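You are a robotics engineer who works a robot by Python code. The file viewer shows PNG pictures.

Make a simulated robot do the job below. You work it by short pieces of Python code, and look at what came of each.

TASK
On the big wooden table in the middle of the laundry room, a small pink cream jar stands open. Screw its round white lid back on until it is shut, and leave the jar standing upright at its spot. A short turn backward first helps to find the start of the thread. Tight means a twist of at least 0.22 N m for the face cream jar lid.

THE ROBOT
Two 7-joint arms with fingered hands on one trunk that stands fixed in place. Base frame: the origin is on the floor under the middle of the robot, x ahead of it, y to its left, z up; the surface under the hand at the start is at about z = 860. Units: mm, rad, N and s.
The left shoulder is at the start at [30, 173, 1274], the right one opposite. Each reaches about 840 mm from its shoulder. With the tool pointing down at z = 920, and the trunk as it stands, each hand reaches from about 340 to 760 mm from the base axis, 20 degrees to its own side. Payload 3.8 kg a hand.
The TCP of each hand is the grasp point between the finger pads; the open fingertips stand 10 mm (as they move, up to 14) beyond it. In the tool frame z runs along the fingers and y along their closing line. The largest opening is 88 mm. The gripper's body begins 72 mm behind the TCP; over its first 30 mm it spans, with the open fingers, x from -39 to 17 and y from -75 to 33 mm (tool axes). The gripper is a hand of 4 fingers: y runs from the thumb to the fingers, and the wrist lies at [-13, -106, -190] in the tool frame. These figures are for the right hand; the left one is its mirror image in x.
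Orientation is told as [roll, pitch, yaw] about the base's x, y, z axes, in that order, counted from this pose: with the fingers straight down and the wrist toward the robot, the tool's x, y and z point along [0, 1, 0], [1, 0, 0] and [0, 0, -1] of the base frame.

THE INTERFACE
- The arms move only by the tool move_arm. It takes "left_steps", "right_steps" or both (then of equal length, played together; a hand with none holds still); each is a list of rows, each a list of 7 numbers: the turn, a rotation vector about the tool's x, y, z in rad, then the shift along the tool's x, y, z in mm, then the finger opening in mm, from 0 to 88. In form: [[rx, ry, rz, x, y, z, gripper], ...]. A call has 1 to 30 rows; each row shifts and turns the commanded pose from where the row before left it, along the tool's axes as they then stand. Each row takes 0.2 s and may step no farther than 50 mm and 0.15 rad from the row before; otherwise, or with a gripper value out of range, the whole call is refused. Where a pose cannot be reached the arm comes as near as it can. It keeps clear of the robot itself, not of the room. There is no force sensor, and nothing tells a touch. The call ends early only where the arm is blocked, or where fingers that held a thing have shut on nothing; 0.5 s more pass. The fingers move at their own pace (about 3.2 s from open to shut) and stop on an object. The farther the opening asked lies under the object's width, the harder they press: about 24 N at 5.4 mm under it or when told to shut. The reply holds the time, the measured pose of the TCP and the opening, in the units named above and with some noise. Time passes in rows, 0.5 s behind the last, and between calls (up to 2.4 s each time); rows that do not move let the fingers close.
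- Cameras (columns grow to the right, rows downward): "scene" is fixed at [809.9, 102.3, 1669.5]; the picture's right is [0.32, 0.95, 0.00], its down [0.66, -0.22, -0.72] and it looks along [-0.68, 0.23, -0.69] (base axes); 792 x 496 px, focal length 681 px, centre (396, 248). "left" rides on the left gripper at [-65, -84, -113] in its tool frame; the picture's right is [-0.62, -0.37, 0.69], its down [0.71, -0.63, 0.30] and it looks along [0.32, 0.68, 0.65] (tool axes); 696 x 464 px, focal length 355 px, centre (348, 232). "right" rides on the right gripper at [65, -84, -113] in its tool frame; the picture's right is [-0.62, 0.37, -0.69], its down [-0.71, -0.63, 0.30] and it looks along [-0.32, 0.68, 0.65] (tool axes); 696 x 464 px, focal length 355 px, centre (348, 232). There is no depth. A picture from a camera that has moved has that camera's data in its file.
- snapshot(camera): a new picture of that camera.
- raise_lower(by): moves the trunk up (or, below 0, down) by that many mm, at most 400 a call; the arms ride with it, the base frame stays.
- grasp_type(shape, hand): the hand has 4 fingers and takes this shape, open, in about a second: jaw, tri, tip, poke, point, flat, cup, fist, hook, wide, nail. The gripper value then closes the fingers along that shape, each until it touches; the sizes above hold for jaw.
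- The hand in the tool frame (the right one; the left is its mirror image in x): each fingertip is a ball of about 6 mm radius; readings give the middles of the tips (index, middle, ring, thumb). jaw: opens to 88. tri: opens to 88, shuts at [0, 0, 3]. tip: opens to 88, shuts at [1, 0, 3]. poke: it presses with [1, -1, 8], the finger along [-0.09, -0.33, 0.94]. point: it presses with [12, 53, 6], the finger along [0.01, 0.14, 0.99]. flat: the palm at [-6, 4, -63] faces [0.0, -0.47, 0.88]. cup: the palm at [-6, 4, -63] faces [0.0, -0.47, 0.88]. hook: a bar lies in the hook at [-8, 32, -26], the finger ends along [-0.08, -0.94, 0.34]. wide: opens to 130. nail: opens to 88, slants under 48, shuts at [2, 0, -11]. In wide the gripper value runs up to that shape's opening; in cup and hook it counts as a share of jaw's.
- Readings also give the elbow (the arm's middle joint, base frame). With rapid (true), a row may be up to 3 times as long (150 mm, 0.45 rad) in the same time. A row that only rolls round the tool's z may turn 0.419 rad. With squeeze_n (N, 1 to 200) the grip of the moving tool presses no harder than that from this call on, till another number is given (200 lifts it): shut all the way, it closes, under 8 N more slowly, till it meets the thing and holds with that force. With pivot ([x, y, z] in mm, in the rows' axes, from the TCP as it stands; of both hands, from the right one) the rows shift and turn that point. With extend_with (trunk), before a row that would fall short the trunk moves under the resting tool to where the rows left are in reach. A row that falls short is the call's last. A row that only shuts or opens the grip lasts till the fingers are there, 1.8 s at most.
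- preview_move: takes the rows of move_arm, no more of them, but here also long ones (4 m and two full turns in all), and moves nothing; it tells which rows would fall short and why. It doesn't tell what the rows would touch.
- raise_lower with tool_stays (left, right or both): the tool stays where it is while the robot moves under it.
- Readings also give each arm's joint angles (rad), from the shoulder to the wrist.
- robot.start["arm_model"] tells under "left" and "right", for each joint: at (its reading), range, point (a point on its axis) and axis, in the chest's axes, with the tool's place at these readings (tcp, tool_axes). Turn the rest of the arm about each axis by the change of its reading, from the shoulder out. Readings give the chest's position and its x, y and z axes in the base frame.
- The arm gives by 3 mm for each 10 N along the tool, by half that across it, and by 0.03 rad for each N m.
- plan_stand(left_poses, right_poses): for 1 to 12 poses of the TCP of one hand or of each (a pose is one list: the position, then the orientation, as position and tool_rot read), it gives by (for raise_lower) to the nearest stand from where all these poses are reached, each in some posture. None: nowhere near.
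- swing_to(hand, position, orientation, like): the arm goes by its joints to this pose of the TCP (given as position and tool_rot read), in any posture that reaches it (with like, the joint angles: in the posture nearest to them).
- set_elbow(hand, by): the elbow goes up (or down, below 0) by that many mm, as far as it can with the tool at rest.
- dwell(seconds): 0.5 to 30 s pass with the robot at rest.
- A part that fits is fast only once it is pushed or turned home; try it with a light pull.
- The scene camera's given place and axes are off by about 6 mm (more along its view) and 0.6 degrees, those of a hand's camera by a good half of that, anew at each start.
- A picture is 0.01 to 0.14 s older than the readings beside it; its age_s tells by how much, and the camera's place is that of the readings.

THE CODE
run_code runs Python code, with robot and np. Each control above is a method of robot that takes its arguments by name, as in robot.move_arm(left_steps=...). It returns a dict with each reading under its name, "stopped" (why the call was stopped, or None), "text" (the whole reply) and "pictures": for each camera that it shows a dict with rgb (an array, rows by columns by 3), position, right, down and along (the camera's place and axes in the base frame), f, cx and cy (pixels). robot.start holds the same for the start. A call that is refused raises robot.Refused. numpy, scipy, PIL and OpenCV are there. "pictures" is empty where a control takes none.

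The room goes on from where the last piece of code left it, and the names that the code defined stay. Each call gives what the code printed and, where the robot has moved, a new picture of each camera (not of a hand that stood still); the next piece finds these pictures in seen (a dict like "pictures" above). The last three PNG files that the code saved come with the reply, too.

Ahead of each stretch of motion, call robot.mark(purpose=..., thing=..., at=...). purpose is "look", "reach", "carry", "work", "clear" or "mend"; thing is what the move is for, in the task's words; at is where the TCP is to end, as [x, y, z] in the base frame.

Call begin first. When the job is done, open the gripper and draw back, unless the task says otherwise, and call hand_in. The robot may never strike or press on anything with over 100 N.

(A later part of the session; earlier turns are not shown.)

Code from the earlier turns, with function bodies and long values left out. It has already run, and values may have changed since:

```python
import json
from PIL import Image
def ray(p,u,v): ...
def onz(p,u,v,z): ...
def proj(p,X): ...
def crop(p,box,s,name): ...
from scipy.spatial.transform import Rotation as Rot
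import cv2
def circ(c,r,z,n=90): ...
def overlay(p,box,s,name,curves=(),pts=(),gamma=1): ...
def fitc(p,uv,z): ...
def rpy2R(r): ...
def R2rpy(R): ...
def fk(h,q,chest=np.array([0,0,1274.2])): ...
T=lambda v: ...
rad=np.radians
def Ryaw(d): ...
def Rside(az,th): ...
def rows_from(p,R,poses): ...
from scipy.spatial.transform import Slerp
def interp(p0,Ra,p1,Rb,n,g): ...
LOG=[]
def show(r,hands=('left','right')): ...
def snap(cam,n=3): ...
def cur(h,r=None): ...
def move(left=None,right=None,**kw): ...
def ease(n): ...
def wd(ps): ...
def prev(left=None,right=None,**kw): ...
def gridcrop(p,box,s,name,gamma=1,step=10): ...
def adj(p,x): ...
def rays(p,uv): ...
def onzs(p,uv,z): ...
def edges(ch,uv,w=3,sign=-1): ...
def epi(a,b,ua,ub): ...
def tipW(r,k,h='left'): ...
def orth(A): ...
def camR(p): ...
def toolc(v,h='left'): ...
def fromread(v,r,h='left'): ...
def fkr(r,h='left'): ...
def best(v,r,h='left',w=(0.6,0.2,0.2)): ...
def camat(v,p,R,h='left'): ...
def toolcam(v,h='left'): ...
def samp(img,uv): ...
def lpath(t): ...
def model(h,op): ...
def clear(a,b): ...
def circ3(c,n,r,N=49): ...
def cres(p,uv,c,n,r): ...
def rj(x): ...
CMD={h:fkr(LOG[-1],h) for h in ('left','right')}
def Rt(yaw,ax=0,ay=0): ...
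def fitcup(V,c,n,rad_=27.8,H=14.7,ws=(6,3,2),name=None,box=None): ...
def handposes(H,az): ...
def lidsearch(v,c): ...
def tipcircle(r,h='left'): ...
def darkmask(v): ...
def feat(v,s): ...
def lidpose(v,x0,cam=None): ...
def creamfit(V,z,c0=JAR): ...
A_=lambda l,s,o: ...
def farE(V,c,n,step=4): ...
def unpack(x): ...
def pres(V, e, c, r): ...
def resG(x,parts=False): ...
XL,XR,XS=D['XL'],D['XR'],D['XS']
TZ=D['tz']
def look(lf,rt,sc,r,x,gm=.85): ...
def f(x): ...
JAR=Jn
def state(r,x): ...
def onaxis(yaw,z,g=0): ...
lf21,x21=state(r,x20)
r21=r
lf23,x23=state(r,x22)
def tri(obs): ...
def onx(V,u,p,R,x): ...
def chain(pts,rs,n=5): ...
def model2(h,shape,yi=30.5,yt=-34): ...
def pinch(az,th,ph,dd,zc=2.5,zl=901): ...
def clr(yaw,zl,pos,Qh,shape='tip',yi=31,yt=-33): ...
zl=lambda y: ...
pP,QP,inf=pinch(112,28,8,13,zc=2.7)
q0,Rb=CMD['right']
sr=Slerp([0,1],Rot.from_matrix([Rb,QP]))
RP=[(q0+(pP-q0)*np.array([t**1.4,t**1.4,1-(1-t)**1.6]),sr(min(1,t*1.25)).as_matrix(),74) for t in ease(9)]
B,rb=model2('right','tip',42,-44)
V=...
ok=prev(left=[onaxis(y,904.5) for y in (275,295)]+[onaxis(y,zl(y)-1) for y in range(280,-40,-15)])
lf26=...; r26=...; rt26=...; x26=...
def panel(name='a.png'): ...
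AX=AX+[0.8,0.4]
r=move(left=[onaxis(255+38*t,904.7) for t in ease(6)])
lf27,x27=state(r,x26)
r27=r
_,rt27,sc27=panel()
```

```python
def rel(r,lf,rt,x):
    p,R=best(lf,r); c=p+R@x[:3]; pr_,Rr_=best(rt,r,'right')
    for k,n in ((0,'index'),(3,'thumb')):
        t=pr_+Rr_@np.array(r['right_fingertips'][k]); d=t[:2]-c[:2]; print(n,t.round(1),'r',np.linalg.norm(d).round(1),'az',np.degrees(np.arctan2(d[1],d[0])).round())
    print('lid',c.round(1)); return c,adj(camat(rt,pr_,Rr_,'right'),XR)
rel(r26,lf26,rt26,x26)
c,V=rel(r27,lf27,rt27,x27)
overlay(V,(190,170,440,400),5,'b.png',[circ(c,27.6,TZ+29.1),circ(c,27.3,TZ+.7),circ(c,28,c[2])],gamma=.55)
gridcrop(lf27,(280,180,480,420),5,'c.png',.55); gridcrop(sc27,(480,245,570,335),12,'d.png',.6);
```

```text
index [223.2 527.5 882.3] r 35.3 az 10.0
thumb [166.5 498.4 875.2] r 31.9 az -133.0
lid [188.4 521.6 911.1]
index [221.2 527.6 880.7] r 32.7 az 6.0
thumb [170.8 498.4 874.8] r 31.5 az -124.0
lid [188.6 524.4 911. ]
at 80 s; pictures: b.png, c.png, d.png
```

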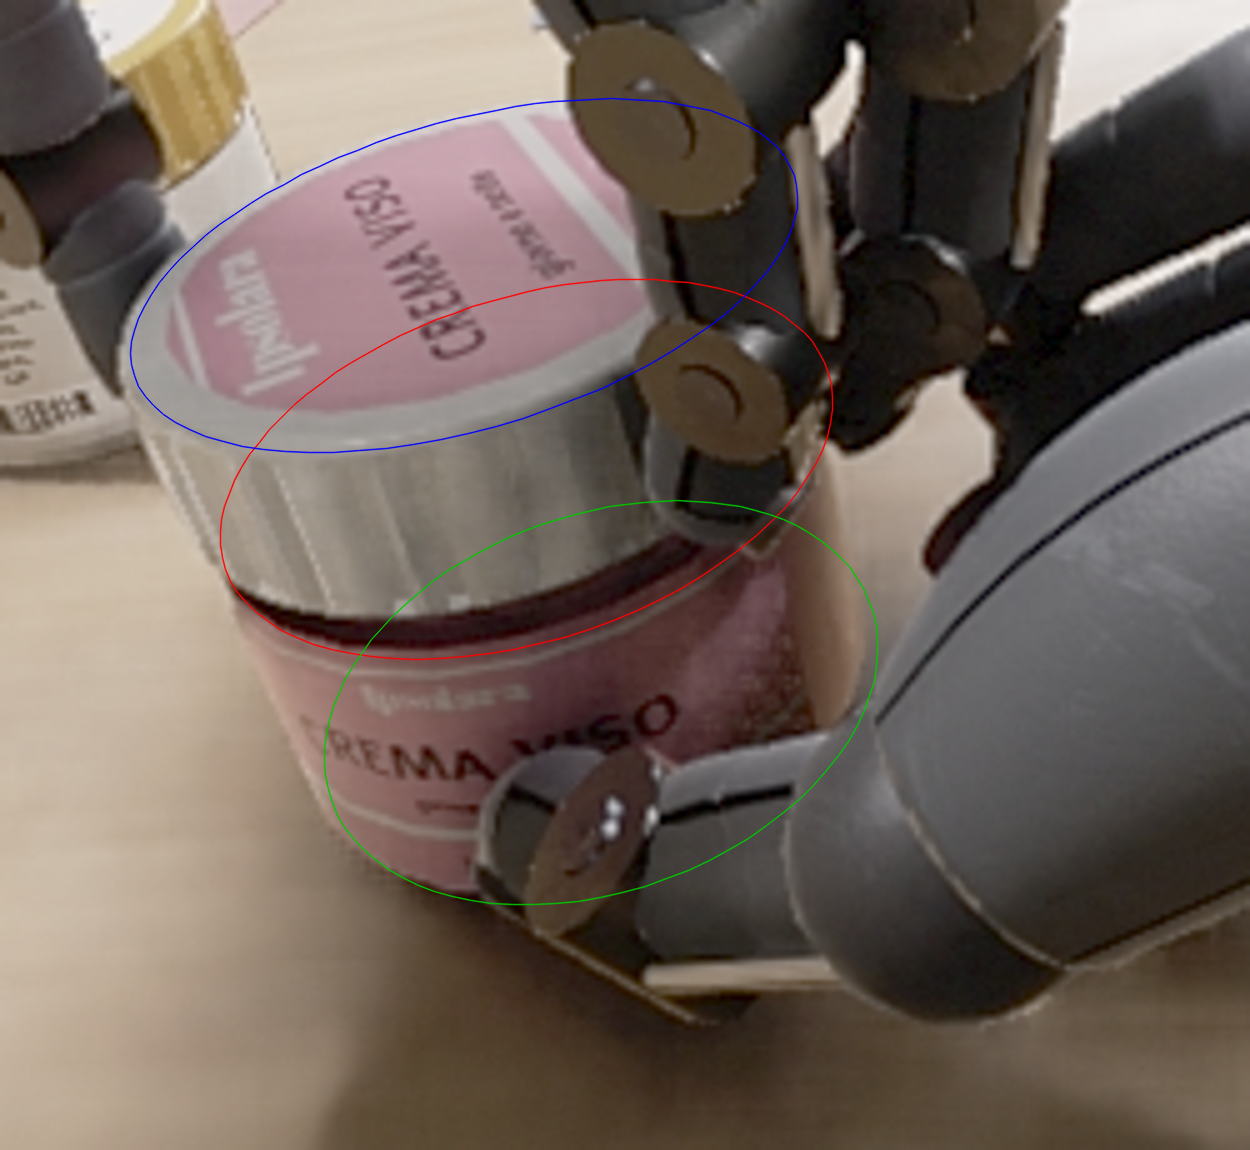

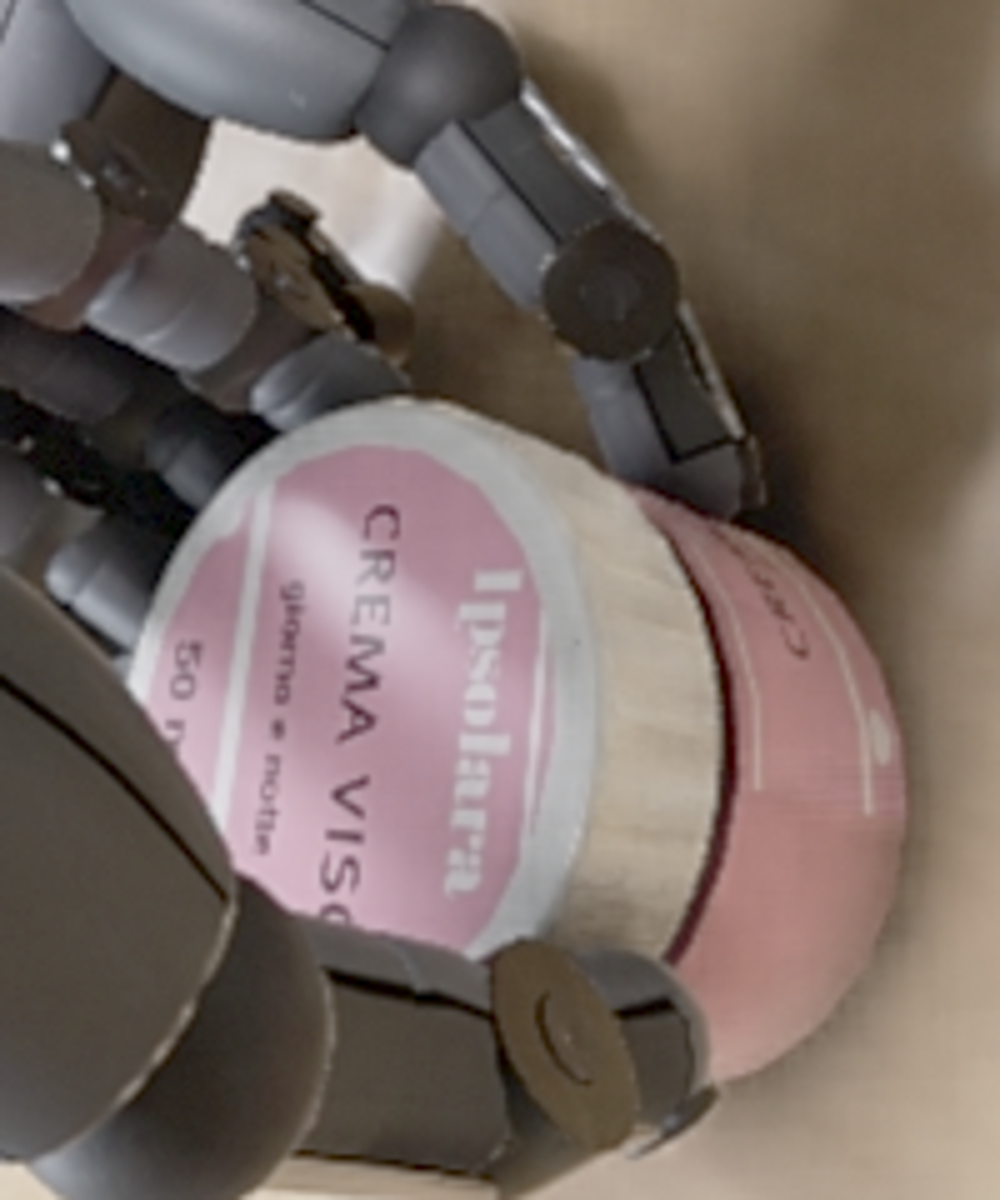

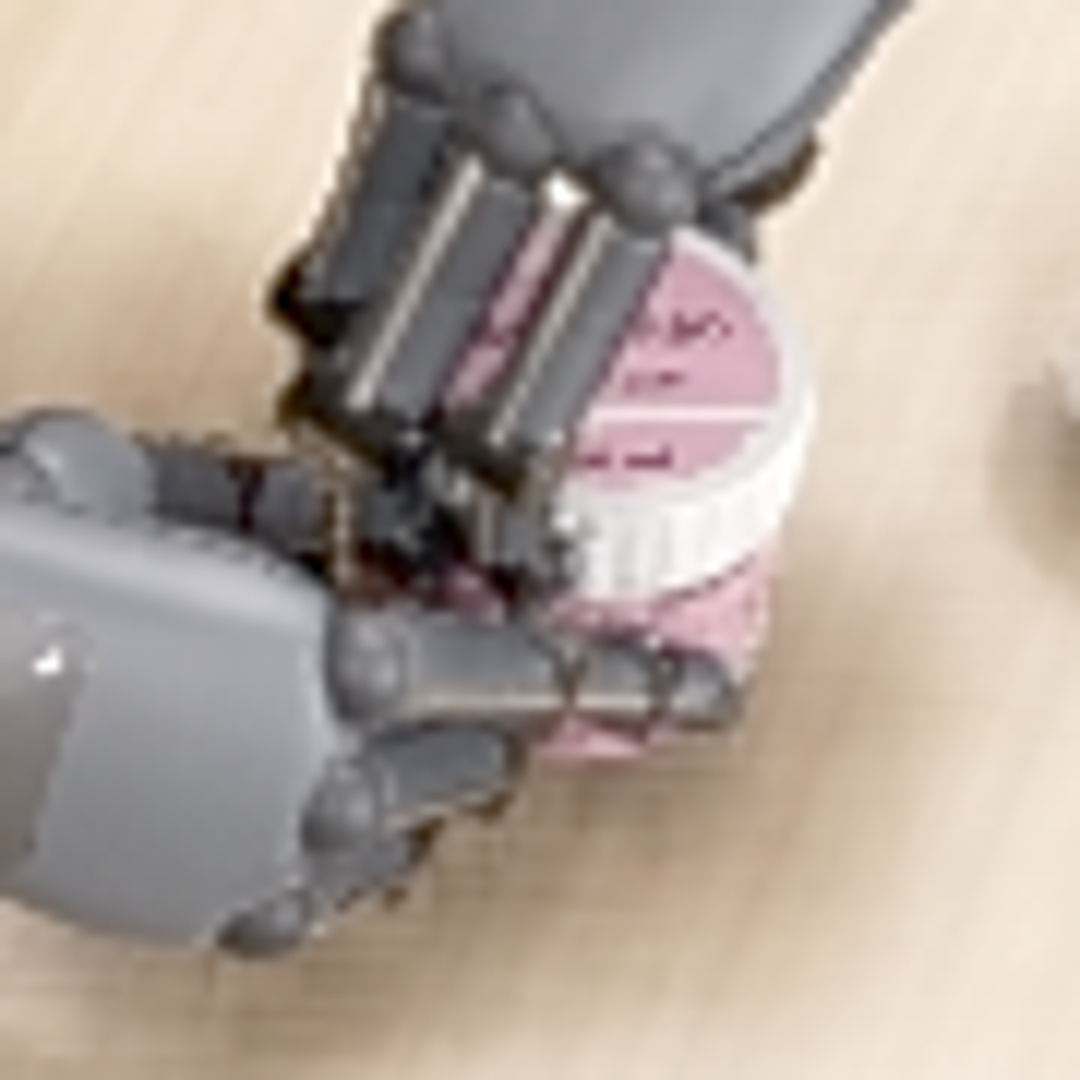

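```python
robot.mark(purpose='work',thing='round white lid',at=[float(v) for v in onaxis(255,904.4)[0]])
r=move(left=[onaxis(293-38*t,904.7-.3*t) for t in ease(6)]); lf28,x28=state(r,x27); r28=r; show(r,['right'])
_,rt28,sc28=panel('e.png'); rel(r28,lf28,rt28,x28);
```

```text
t 81.4 stopped None chest [-0.4, 0.1, 1195.3]
left [181.2, 522.4, 905.5] [   0.23    0.   -104.79] 50.2 [[-5.0, 28.8, 2.9], [9.4, 30.8, 3.6], [23.3, 25.9, -0.4], [1.0, -33.8, 3.4]] q [-1.302, -1.084, -1.97, 1.522, 2.274, -1.518, 0.799] elbow [-13.6, 495.4, 1225.4]
lid in tool [ 6.46 -1.28 -5.76] [ 0.05  1.23 -5.07] corr 0.92
cmd [181.42 523.4  904.4 ] fk-cmd [ 0.01 -0.04  1.82] best-cmd [-0.09 -0.41  1.42]
t 81.4 stopped None chest [-0.4, 0.1, 1195.3]
right [193.3, 509.5, 878.7] [61.99 -6.88 25.84] 61.3 [[0.2, 32.4, 6.3], [-6.5, -3.4, -45.7], [-21.4, -5.8, -51.8], [0.1, -28.1, 2.9]] q [-1.164, 1.81, 0.061, 1.178, -0.038, -0.777, 0.977] elbow [149.0, 126.3, 1186.7]
index [219.8 528.3 880.8] r 32.4 az 10.0
thumb [166.9 499.2 875. ] r 31.4 az -132.0
lid [187.9 522.6 911.6]
at 81 s; pictures: scene, left
```

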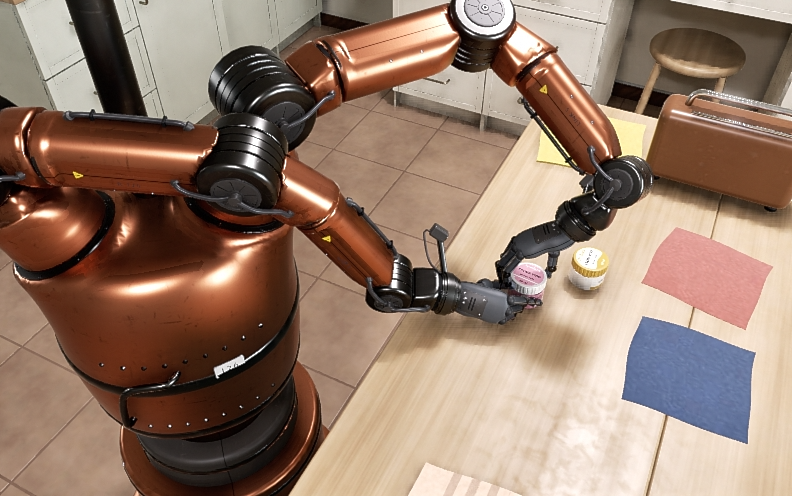

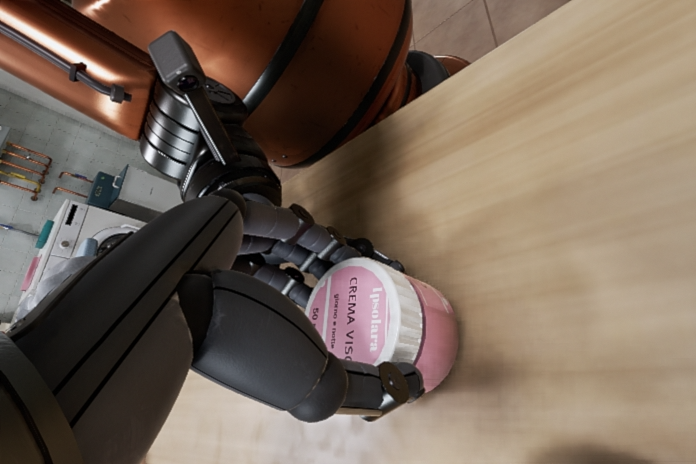

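View /workdir/runs/start0/e.png

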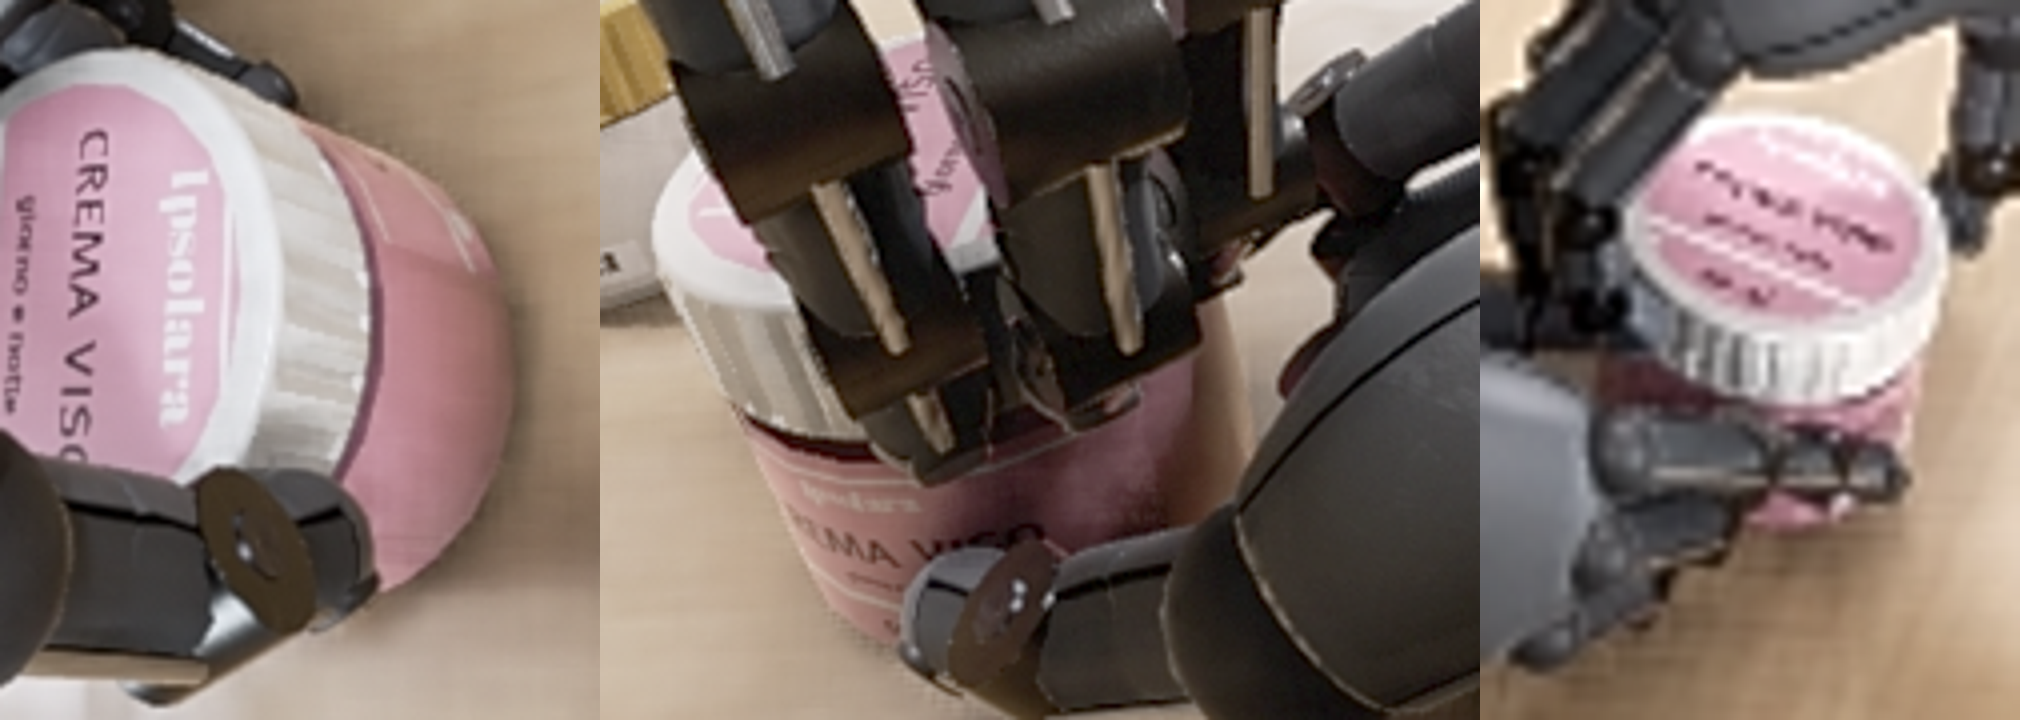

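```python
def unwrap(V,c,zs,a0=0,a1=360,rr=27.6):
    a=rad(np.arange(a0,a1,0.5)); zz=np.array(zs); Pn=np.stack([np.broadcast_to(c[0]+rr*np.cos(a),(len(zz),len(a))),np.broadcast_to(c[1]+rr*np.sin(a),(len(zz),len(a))),np.broadcast_to(zz[:,None],(len(zz),len(a)))],-1).reshape(-1,3)
    uv=proj(V,Pn); im=np.stack([samp(V['rgb'][...,k].astype(float),uv) for k in range(3)],-1).reshape(len(zz),len(a),3)
    d=V['position'][:2]-c[:2]; vis=(np.cos(a)*d[0]+np.sin(a)*d[1])>rr+8; return im*vis[None,:,None]
ZS=np.arange(912,861,-.25)
def strips(items,name):
    rows=[]
    for lab,V,c in items:
        im=((unwrap(V,c,ZS)/255)**.6*255).astype(np.uint8); im=cv2.resize(im,None,fx=2,fy=1,interpolation=cv2.INTER_CUBIC)
        for a in range(0,360,10):
            cv2.line(im,(a*4,196),(a*4,204),(255,255,0),1)
            if a%30==0: cv2.putText(im,str(a),(a*4-12,193),0,.4,(255,255,0),1)
        cv2.putText(im,lab,(5,15),0,.5,(0,255,0),1); rows.append(im)
    Image.fromarray(np.vstack(rows)).save(name)
def item(lab,r,lf,x,rt=None):
    p,R=best(lf,r); c=p+R@x[:3]
    if rt is None: return (lab,adj(camat(lf,p,R),XL),c)
    return (lab,adj(camat(rt,pP+[.2,0,0],QP,'right'),XR),c)
pP=pP+np.array([np.cos(rad(112)),np.sin(rad(112)),0])*1.5
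robot.mark(purpose='work',thing='small pink cream jar',at=[float(v) for v in pP])
r=move(left=[onaxis(255,904.8)]*3,right=[(pP,QP,0)]*3,squeeze_n=8); lf29,x29=state(r,x28); r29=r
_,rt29,sc29=panel('a.png'); rel(r29,lf29,rt29,x29)
strips([item('21 y260',r21,lf21,x21),item('26 y255',r26,lf26,x26),item('27 y293',r27,lf27,x27),item('28 y255',r28,lf28,x28),item('29 y255',r29,lf29,x29)],'b.png')
```

```text
t 82.3 stopped None chest [-0.3, 0.2, 1195.3]
left [181.1, 522.6, 905.1] [   0.23    0.11 -104.68] 50.2 [[-5.1, 28.3, 3.1], [9.4, 30.0, 3.0], [23.3, 25.9, -0.4], [1.0, -33.8, 3.4]] q [-1.3, -1.084, -1.97, 1.525, 2.272, -1.515, 0.801] elbow [-13.6, 495.4, 1225.4]
right [192.5, 509.1, 878.7] [61.99 -6.88 25.84] 60.0 [[-0.3, 31.7, 6.2], [-6.3, -2.7, -48.9], [-21.0, -3.3, -54.5], [0.4, -27.0, 2.3]] q [-1.166, 1.813, 0.061, 1.171, -0.035, -0.773, 0.976] elbow [146.0, 129.1, 1184.7]
lid in tool [ 6.95 -1.9  -5.85] [-0.04  0.42 -4.19] corr 0.93
cmd [181.42 523.4  904.8 ] fk-cmd [-0.41 -0.07  0.85] best-cmd [-0.39 -0.51  0.38]
index [219.  528.4 880.2] r 31.3 az 10.0
thumb [167.6 500.  875.6] r 30.8 az -132.0
lid [188.2 523.  911. ]
at 82 s; pictures: scene, b.png
```

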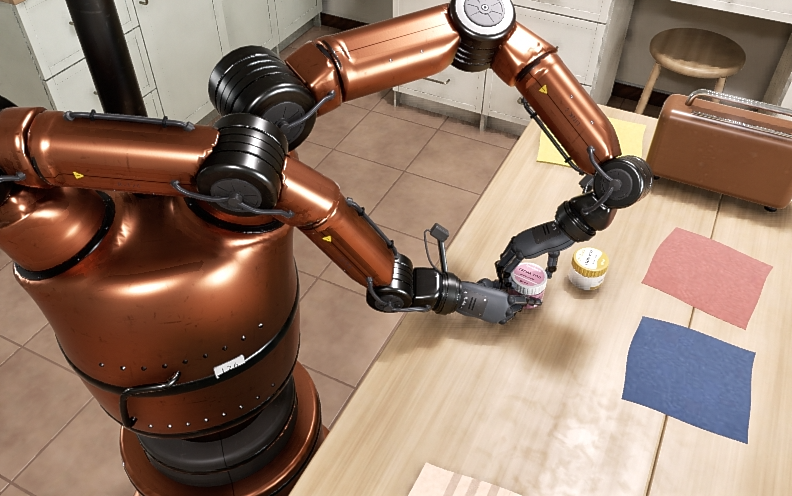

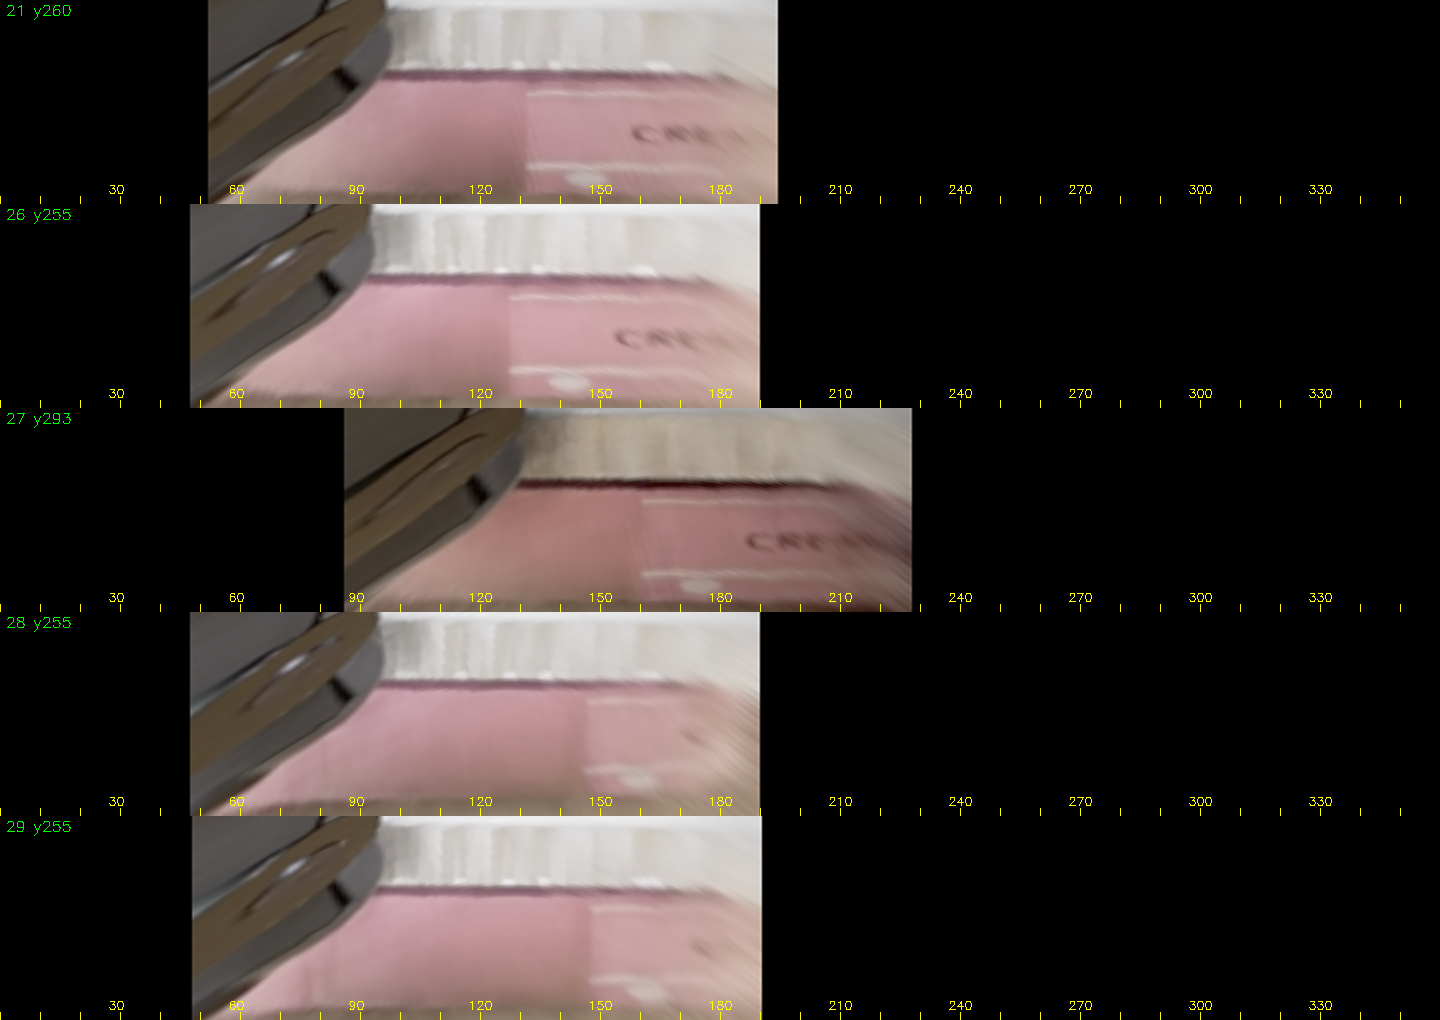

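```python
robot.mark(purpose='work',thing='round white lid',at=[float(v) for v in onaxis(303,905)[0]])
r=move(left=[onaxis(255+48*t,904.8+.2*t) for t in ease(8)]); lf30,x30=state(r,x29); r30=r; show(r,['right'])
_,rt30,sc30=panel('a.png'); rel(r30,lf30,rt30,x30)
strips([item('29 y255',r29,lf29,x29),item('30 y303',r30,lf30,x30),item('R27',r27,lf27,x27,rt27),item('R29',r29,lf29,x29,rt29),item('R30',r30,lf30,x30,rt30)],'b.png')
gridcrop(rt30,(190,170,440,400),5,'c.png',.55);
```

```text
t 84.9 stopped None chest [-0.3, 0.1, 1194.7]
left [183.5, 519.1, 905.6] [ -0.11   0.   -60.73] 50.9 [[-5.1, 28.3, 3.1], [8.5, 30.8, 2.7], [23.3, 25.9, -0.4], [1.0, -33.8, 3.4]] q [-1.232, -0.836, -2.271, 1.672, 2.85, -0.984, 1.005] elbow [-28.0, 475.6, 1298.5]
lid in tool [ 7.03 -1.64 -5.65] [-0.61  0.49 -3.35] corr 0.92
cmd [183.09 518.56 905.  ] fk-cmd [0.06 0.42 1.34] best-cmd [0.21 0.22 0.75]
t 84.9 stopped None chest [-0.3, 0.1, 1194.7]
right [192.5, 509.2, 878.7] [61.99 -6.82 25.84] 59.9 [[-0.3, 31.7, 6.2], [-6.3, -2.7, -48.9], [-21.0, -3.3, -54.5], [-0.2, -25.7, 1.9]] q [-1.164, 1.812, 0.063, 1.173, -0.038, -0.771, 0.977] elbow [146.0, 129.1, 1184.7]
index [218.8 528.1 879.6] r 30.5 az 8.0
thumb [168.9 499.8 874.9] r 31.0 az -130.0
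lid [188.6 523.7 911.4]
at 85 s; pictures: scene, left, b.png, c.png
```

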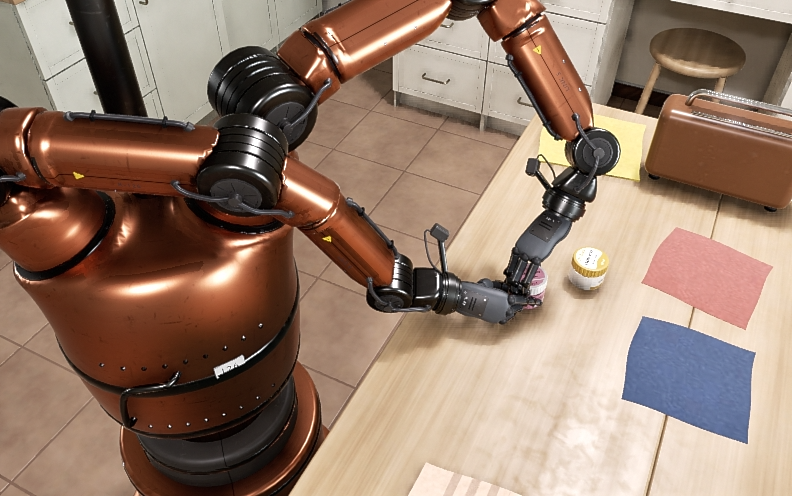

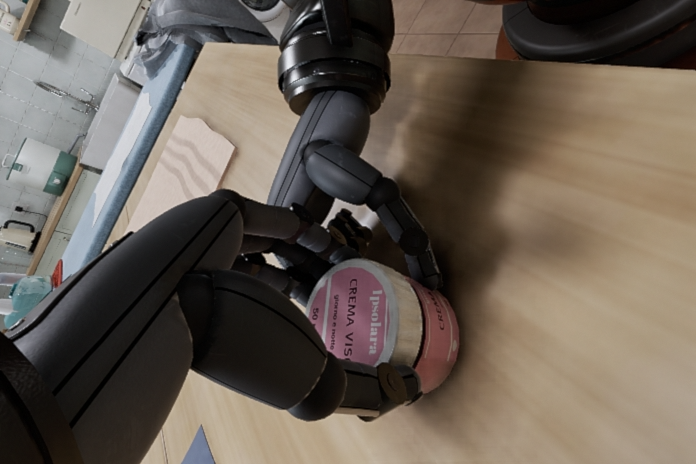

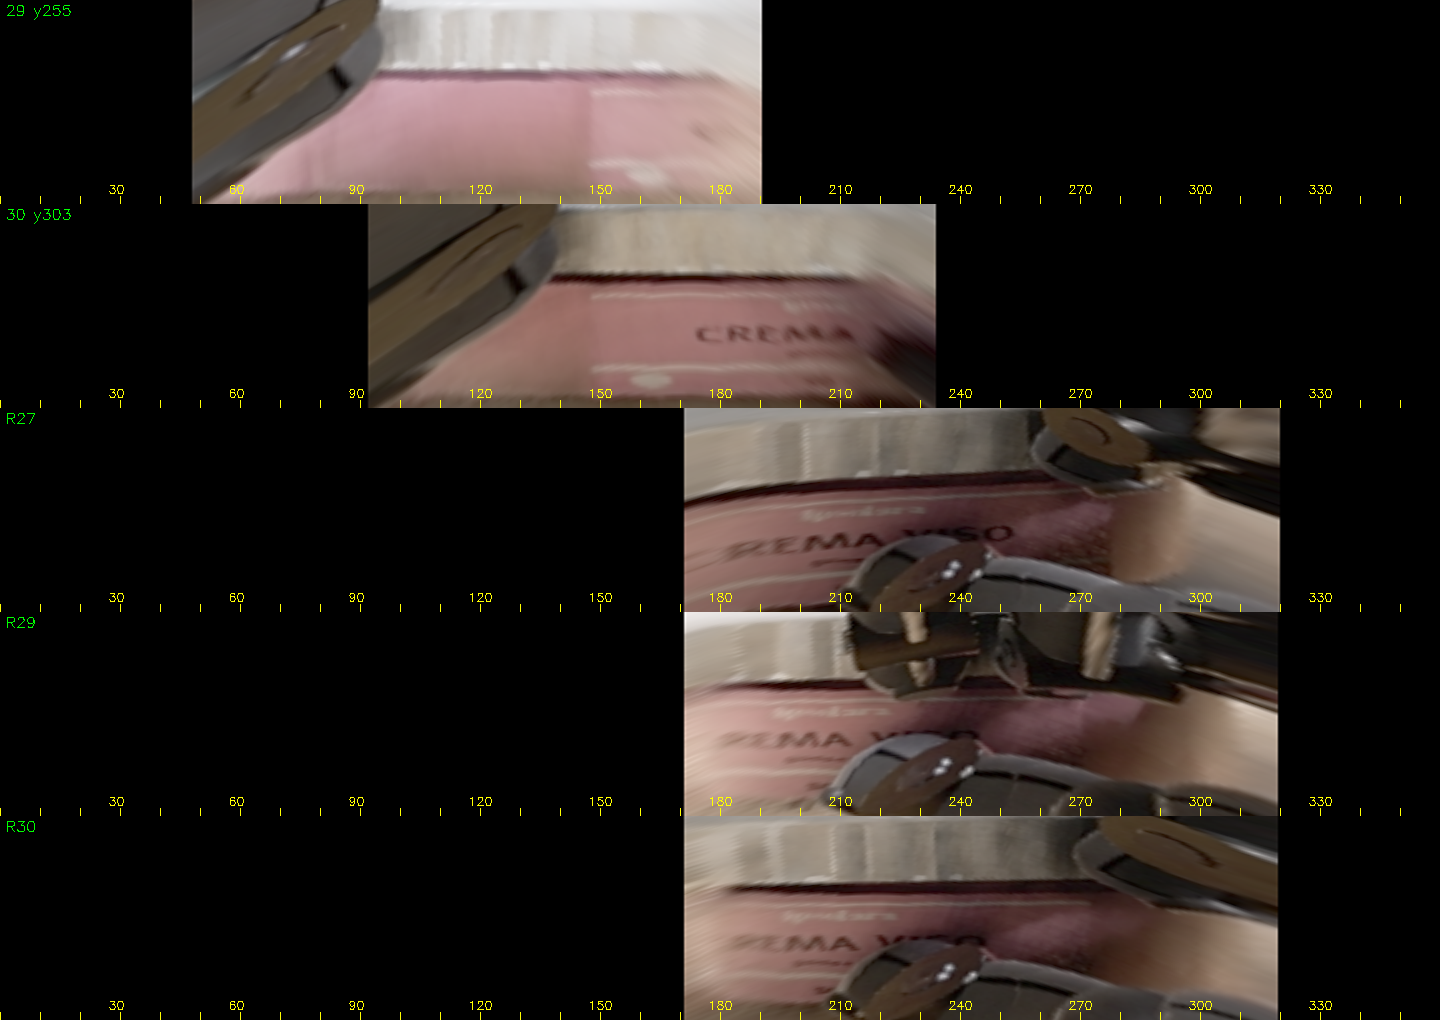

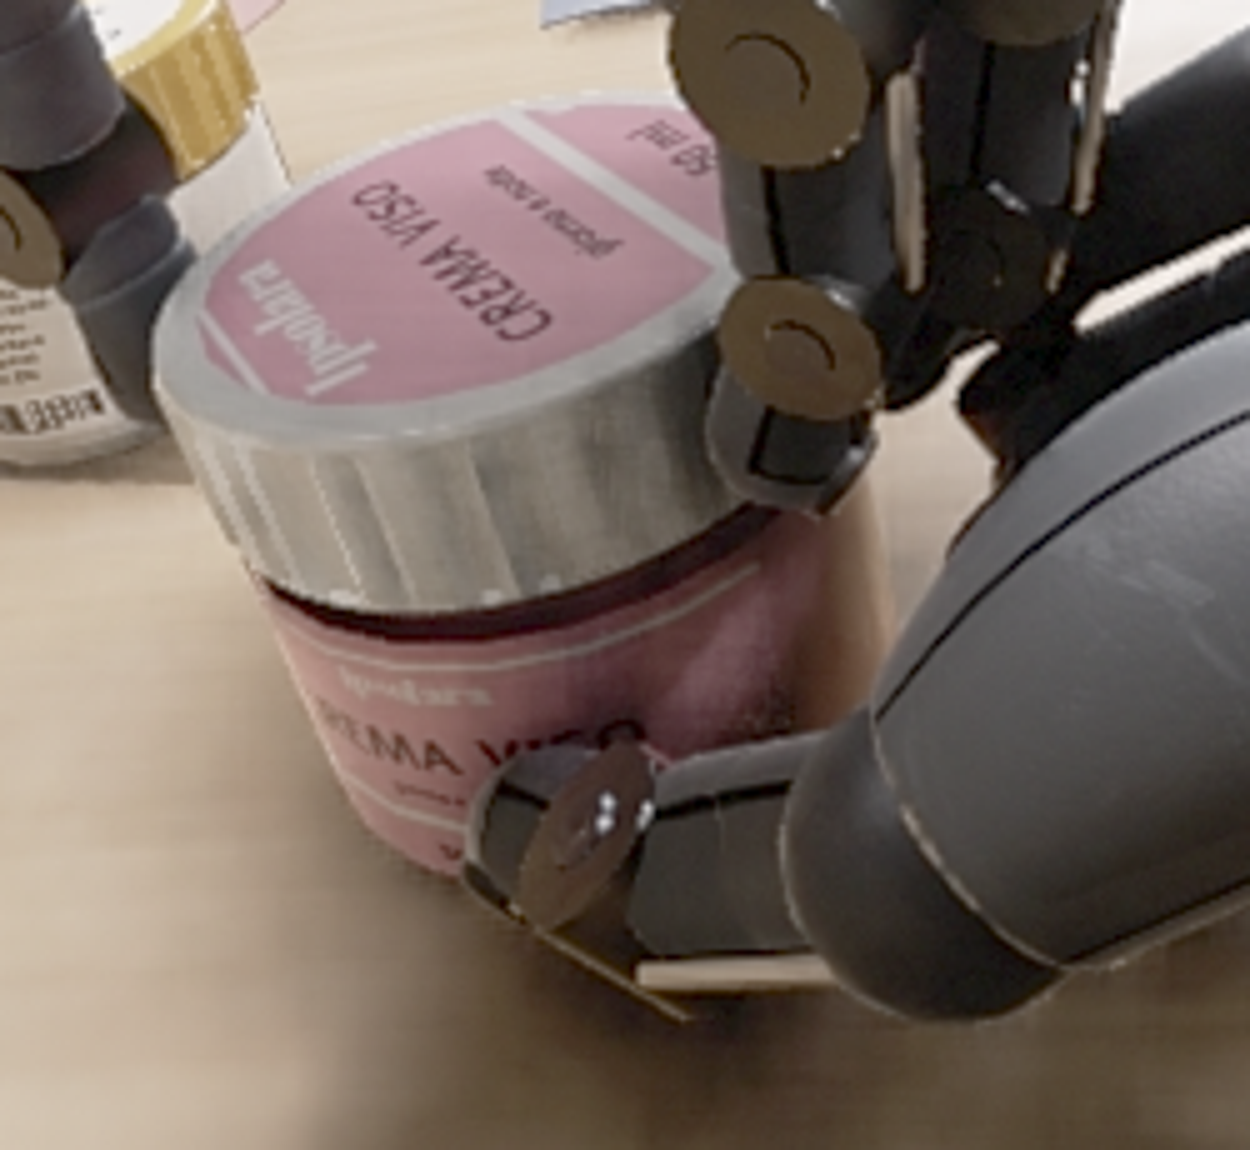

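```python
print(r30['text'])
# a long lever in the preview tells the commanded heading
t=robot.preview_move(left_steps=[[0,0,0,0,0,0,0]])['text']; print(t)
t=robot.preview_move(left_steps=[[0,0,0,200,0,-100,0]])['text']; print(t)
for y in (299.3,303):
    q,Qy,_=onaxis(y,905); print(y,(q+Qy@r30['left_fingertips'][0]).round(1),(q+Qy@(np.array(r30['left_fingertips'][0])+[200,0,-100])).round(1))
```

```text
time_s: 84.9
left_position: [183.5, 519.1, 905.6]
left_tool_rot: [-0.002, 0.0, -1.06]
left_opening: 50.9
left_shape: jaw
left_fingertips: [[-5.1, 28.3, 3.1], [8.5, 30.8, 2.7], [23.3, 25.9, -0.4], [1.0, -33.8, 3.4]]
left_joint angles: [-1.232, -0.836, -2.271, 1.672, 2.85, -0.984, 1.005]
left_elbow: [-28.0, 475.6, 1298.5]
left hand out of reach, approached as far as the arm can: row 8 (row 8: the arm would meet the other arm; short by 0.0 mm and 0.07 rad)
right_position: [192.5, 509.2, 878.7]
right_tool_rot: [1.082, -0.119, 0.451]
right_opening: 59.9
right_shape: tip
right_fingertips: [[-0.3, 31.7, 6.2], [-6.3, -2.7, -48.9], [-21.0, -3.3, -54.5], [-0.2, -25.7, 1.9]]
right_joint angles: [-1.164, 1.812, 0.063, 1.173, -0.038, -0.771, 0.977]
right_elbow: [146.0, 129.1, 1184.7]
left joints allow a turn about the tool's z of: [4.189, 0.0]
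trunk travel left (down, up): [-202.0, 388.0]
chest position: [-0.3, 0.1, 1194.7]
chest axes: [[1.0, 0.0, -0.0001], [0.0, 1.0, -0.0002], [0.0001, 0.0002, 1.0]]
every row is in reach
left fingertips at the last pose, as now bent (base frame): [[193.0, 491.0, 902.0], [207.0, 496.0, 902.0], [216.0, 507.0, 905.0], [167.0, 548.0, 902.0]]
every row is in reach
left fingertips at the last pose, as now bent (base frame): [[367.0, 590.0, 1002.0], [381.0, 594.0, 1002.0], [390.0, 605.0, 1005.0], [341.0, 646.0, 1002.0]]
299.3 [192.2 491.7 901.9] [ 366.6  589.6 1001.9]
303 [194.2 492.  901.9] [ 362.   601.  1001.9]
at 85 s; pictures: scene
```

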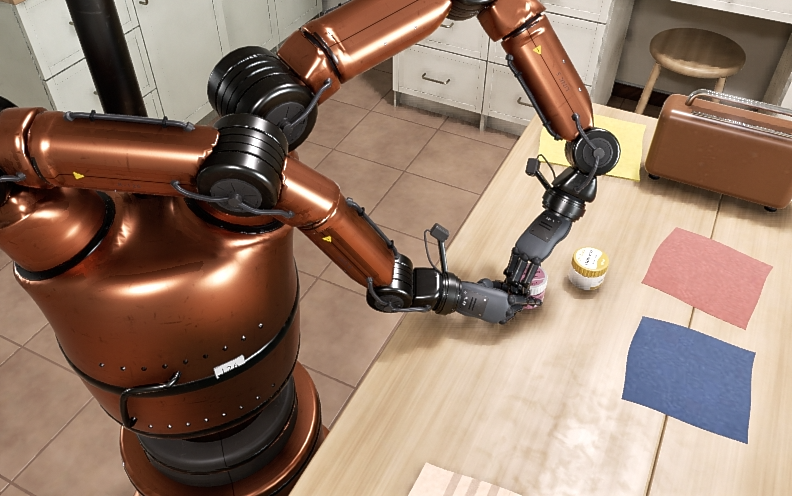

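```python
import re
def getcmd(h,n=10):
    rng=np.random.default_rng(1); T=np.array(LOG[-1][h+'_fingertips']); a=[];b=[]
    for i in range(n):
        d=rng.uniform(-150,150,3)
        t=robot.preview_move(**{h+'_steps':[[0,0,0,*map(float,d),0]]})['text']
        b.append(json.loads(re.search(h+r' fingertips at the last pose.*?: (\[\[.*\]\])',t).group(1))); a.append(T+d)
    a=np.vstack(a); b=np.vstack(b); R=Rot.align_vectors(b-b.mean(0),a-a.mean(0))[0].as_matrix(); p=b.mean(0)-R@a.mean(0)
    print('cmd',h,p.round(2),np.degrees(R2rpy(R)).round(2),'rms',np.std(b-p-a@R.T).round(2)); return p,R
pc,Rc=getcmd('left',16)
CMD['left']=(CMD['left'][0],Ryaw(np.degrees(R2rpy(Rc))[2]))
prev(left=[onaxis(y,zl(y)-1) for y in np.arange(292,55,-8)])
prev(left=[onaxis(y,zl(y)-1) for y in list(range(280,90,-15))+list(range(90,-20,-7))])
```

```text
cmd left [183.31 518.04 904.93] [ -0.05   0.   -60.45] rms 0.48
every row is in reach
left fingertips at the last pose, as now bent (base frame): [[213.0, 542.0, 898.0], [202.0, 552.0, 898.0], [187.0, 554.0, 901.0], [177.0, 491.0, 898.0]]
left hand would fall short: row 22, 23, 24, 25, 26, 27, 28, 29 (row 22: the arm would meet the other arm; short by 1.0 mm and 0.122 rad; another posture of the arm reaches the last pose; with extend_with the robot looks for a place from which the rows are in reach)
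left fingertips at the last pose, as now bent (base frame): [[213.0, 504.0, 897.0], [219.0, 516.0, 897.0], [218.0, 531.0, 900.0], [154.0, 525.0, 897.0]]
at 85 s; pictures: scene
```

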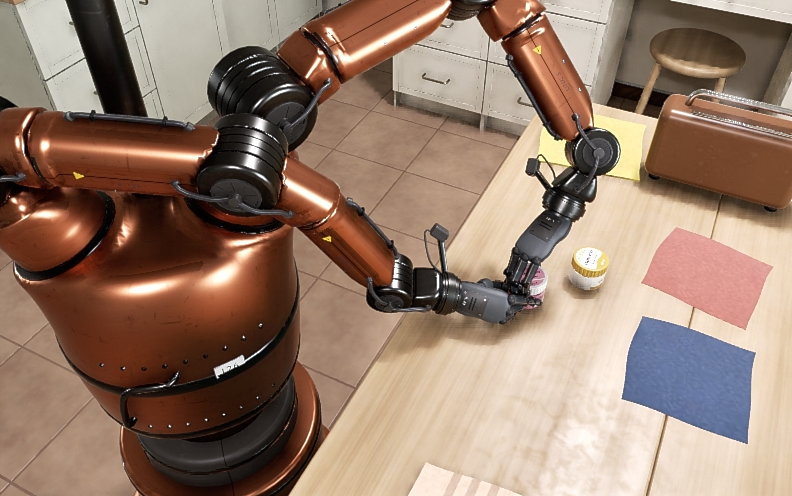

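```python
CMD['left']=(pc,Ryaw(299.55))
HC=np.array([7.0,-1.7,0]); AX=np.array([188.2,523.3])
robot.mark(purpose='work',thing='round white lid',at=[float(v) for v in onaxis(50,902.5)[0]])
ps=[onaxis(299.5-(299.5-185)*t,904.8-1.1*t) for t in np.linspace(0,1,16)[1:]]
r=move(left=ps); lf31,x31=state(r,x30); r31=r; show(r,['right'])
rt31=snap('right',2); rel(r31,lf31,rt31,x31)
strips([item('30 y303',r30,lf30,x30),item('31 y185',r31,lf31,x31),item('R30',r30,lf30,x30,rt30),item('R31',r31,lf31,x31,rt31)],'b.png')
gridcrop(rt31,(190,170,440,400),5,'c.png',.55);
```

```text
t 88.3 stopped None chest [-0.5, 0.1, 1195.3]
left [186.3, 530.5, 904.2] [  -0.06    0.17 -175.04] 50.4 [[-5.1, 28.3, 3.1], [8.5, 30.8, 2.7], [23.3, 25.9, -0.4], [1.0, -33.8, 3.4]] q [-1.529, -0.944, -2.164, 1.754, 1.827, -1.581, 0.061] elbow [45.1, 492.1, 1262.4]
lid in tool [ 6.48 -1.72 -5.81] [-0.28  0.01 -5.17] corr 0.9
cmd [185.9  530.13 903.7 ] fk-cmd [-0.27  0.23  0.84] best-cmd [-0.32  0.41  0.41]
t 88.3 stopped None chest [-0.5, 0.1, 1195.3]
right [192.1, 509.3, 878.5] [61.99 -6.82 25.84] 59.8 [[-0.3, 31.7, 6.2], [-6.3, -2.7, -48.9], [-21.0, -3.3, -54.5], [0.1, -26.9, 2.7]] q [-1.166, 1.813, 0.063, 1.171, -0.035, -0.771, 0.976] elbow [148.2, 127.2, 1183.6]
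index [218.3 528.5 880. ] r 30.7 az 8.0
thumb [166.9 500.4 875. ] r 31.7 az -131.0
lid [187.8 524.2 909.9]
at 88 s; pictures: scene, left, b.png, c.png
```

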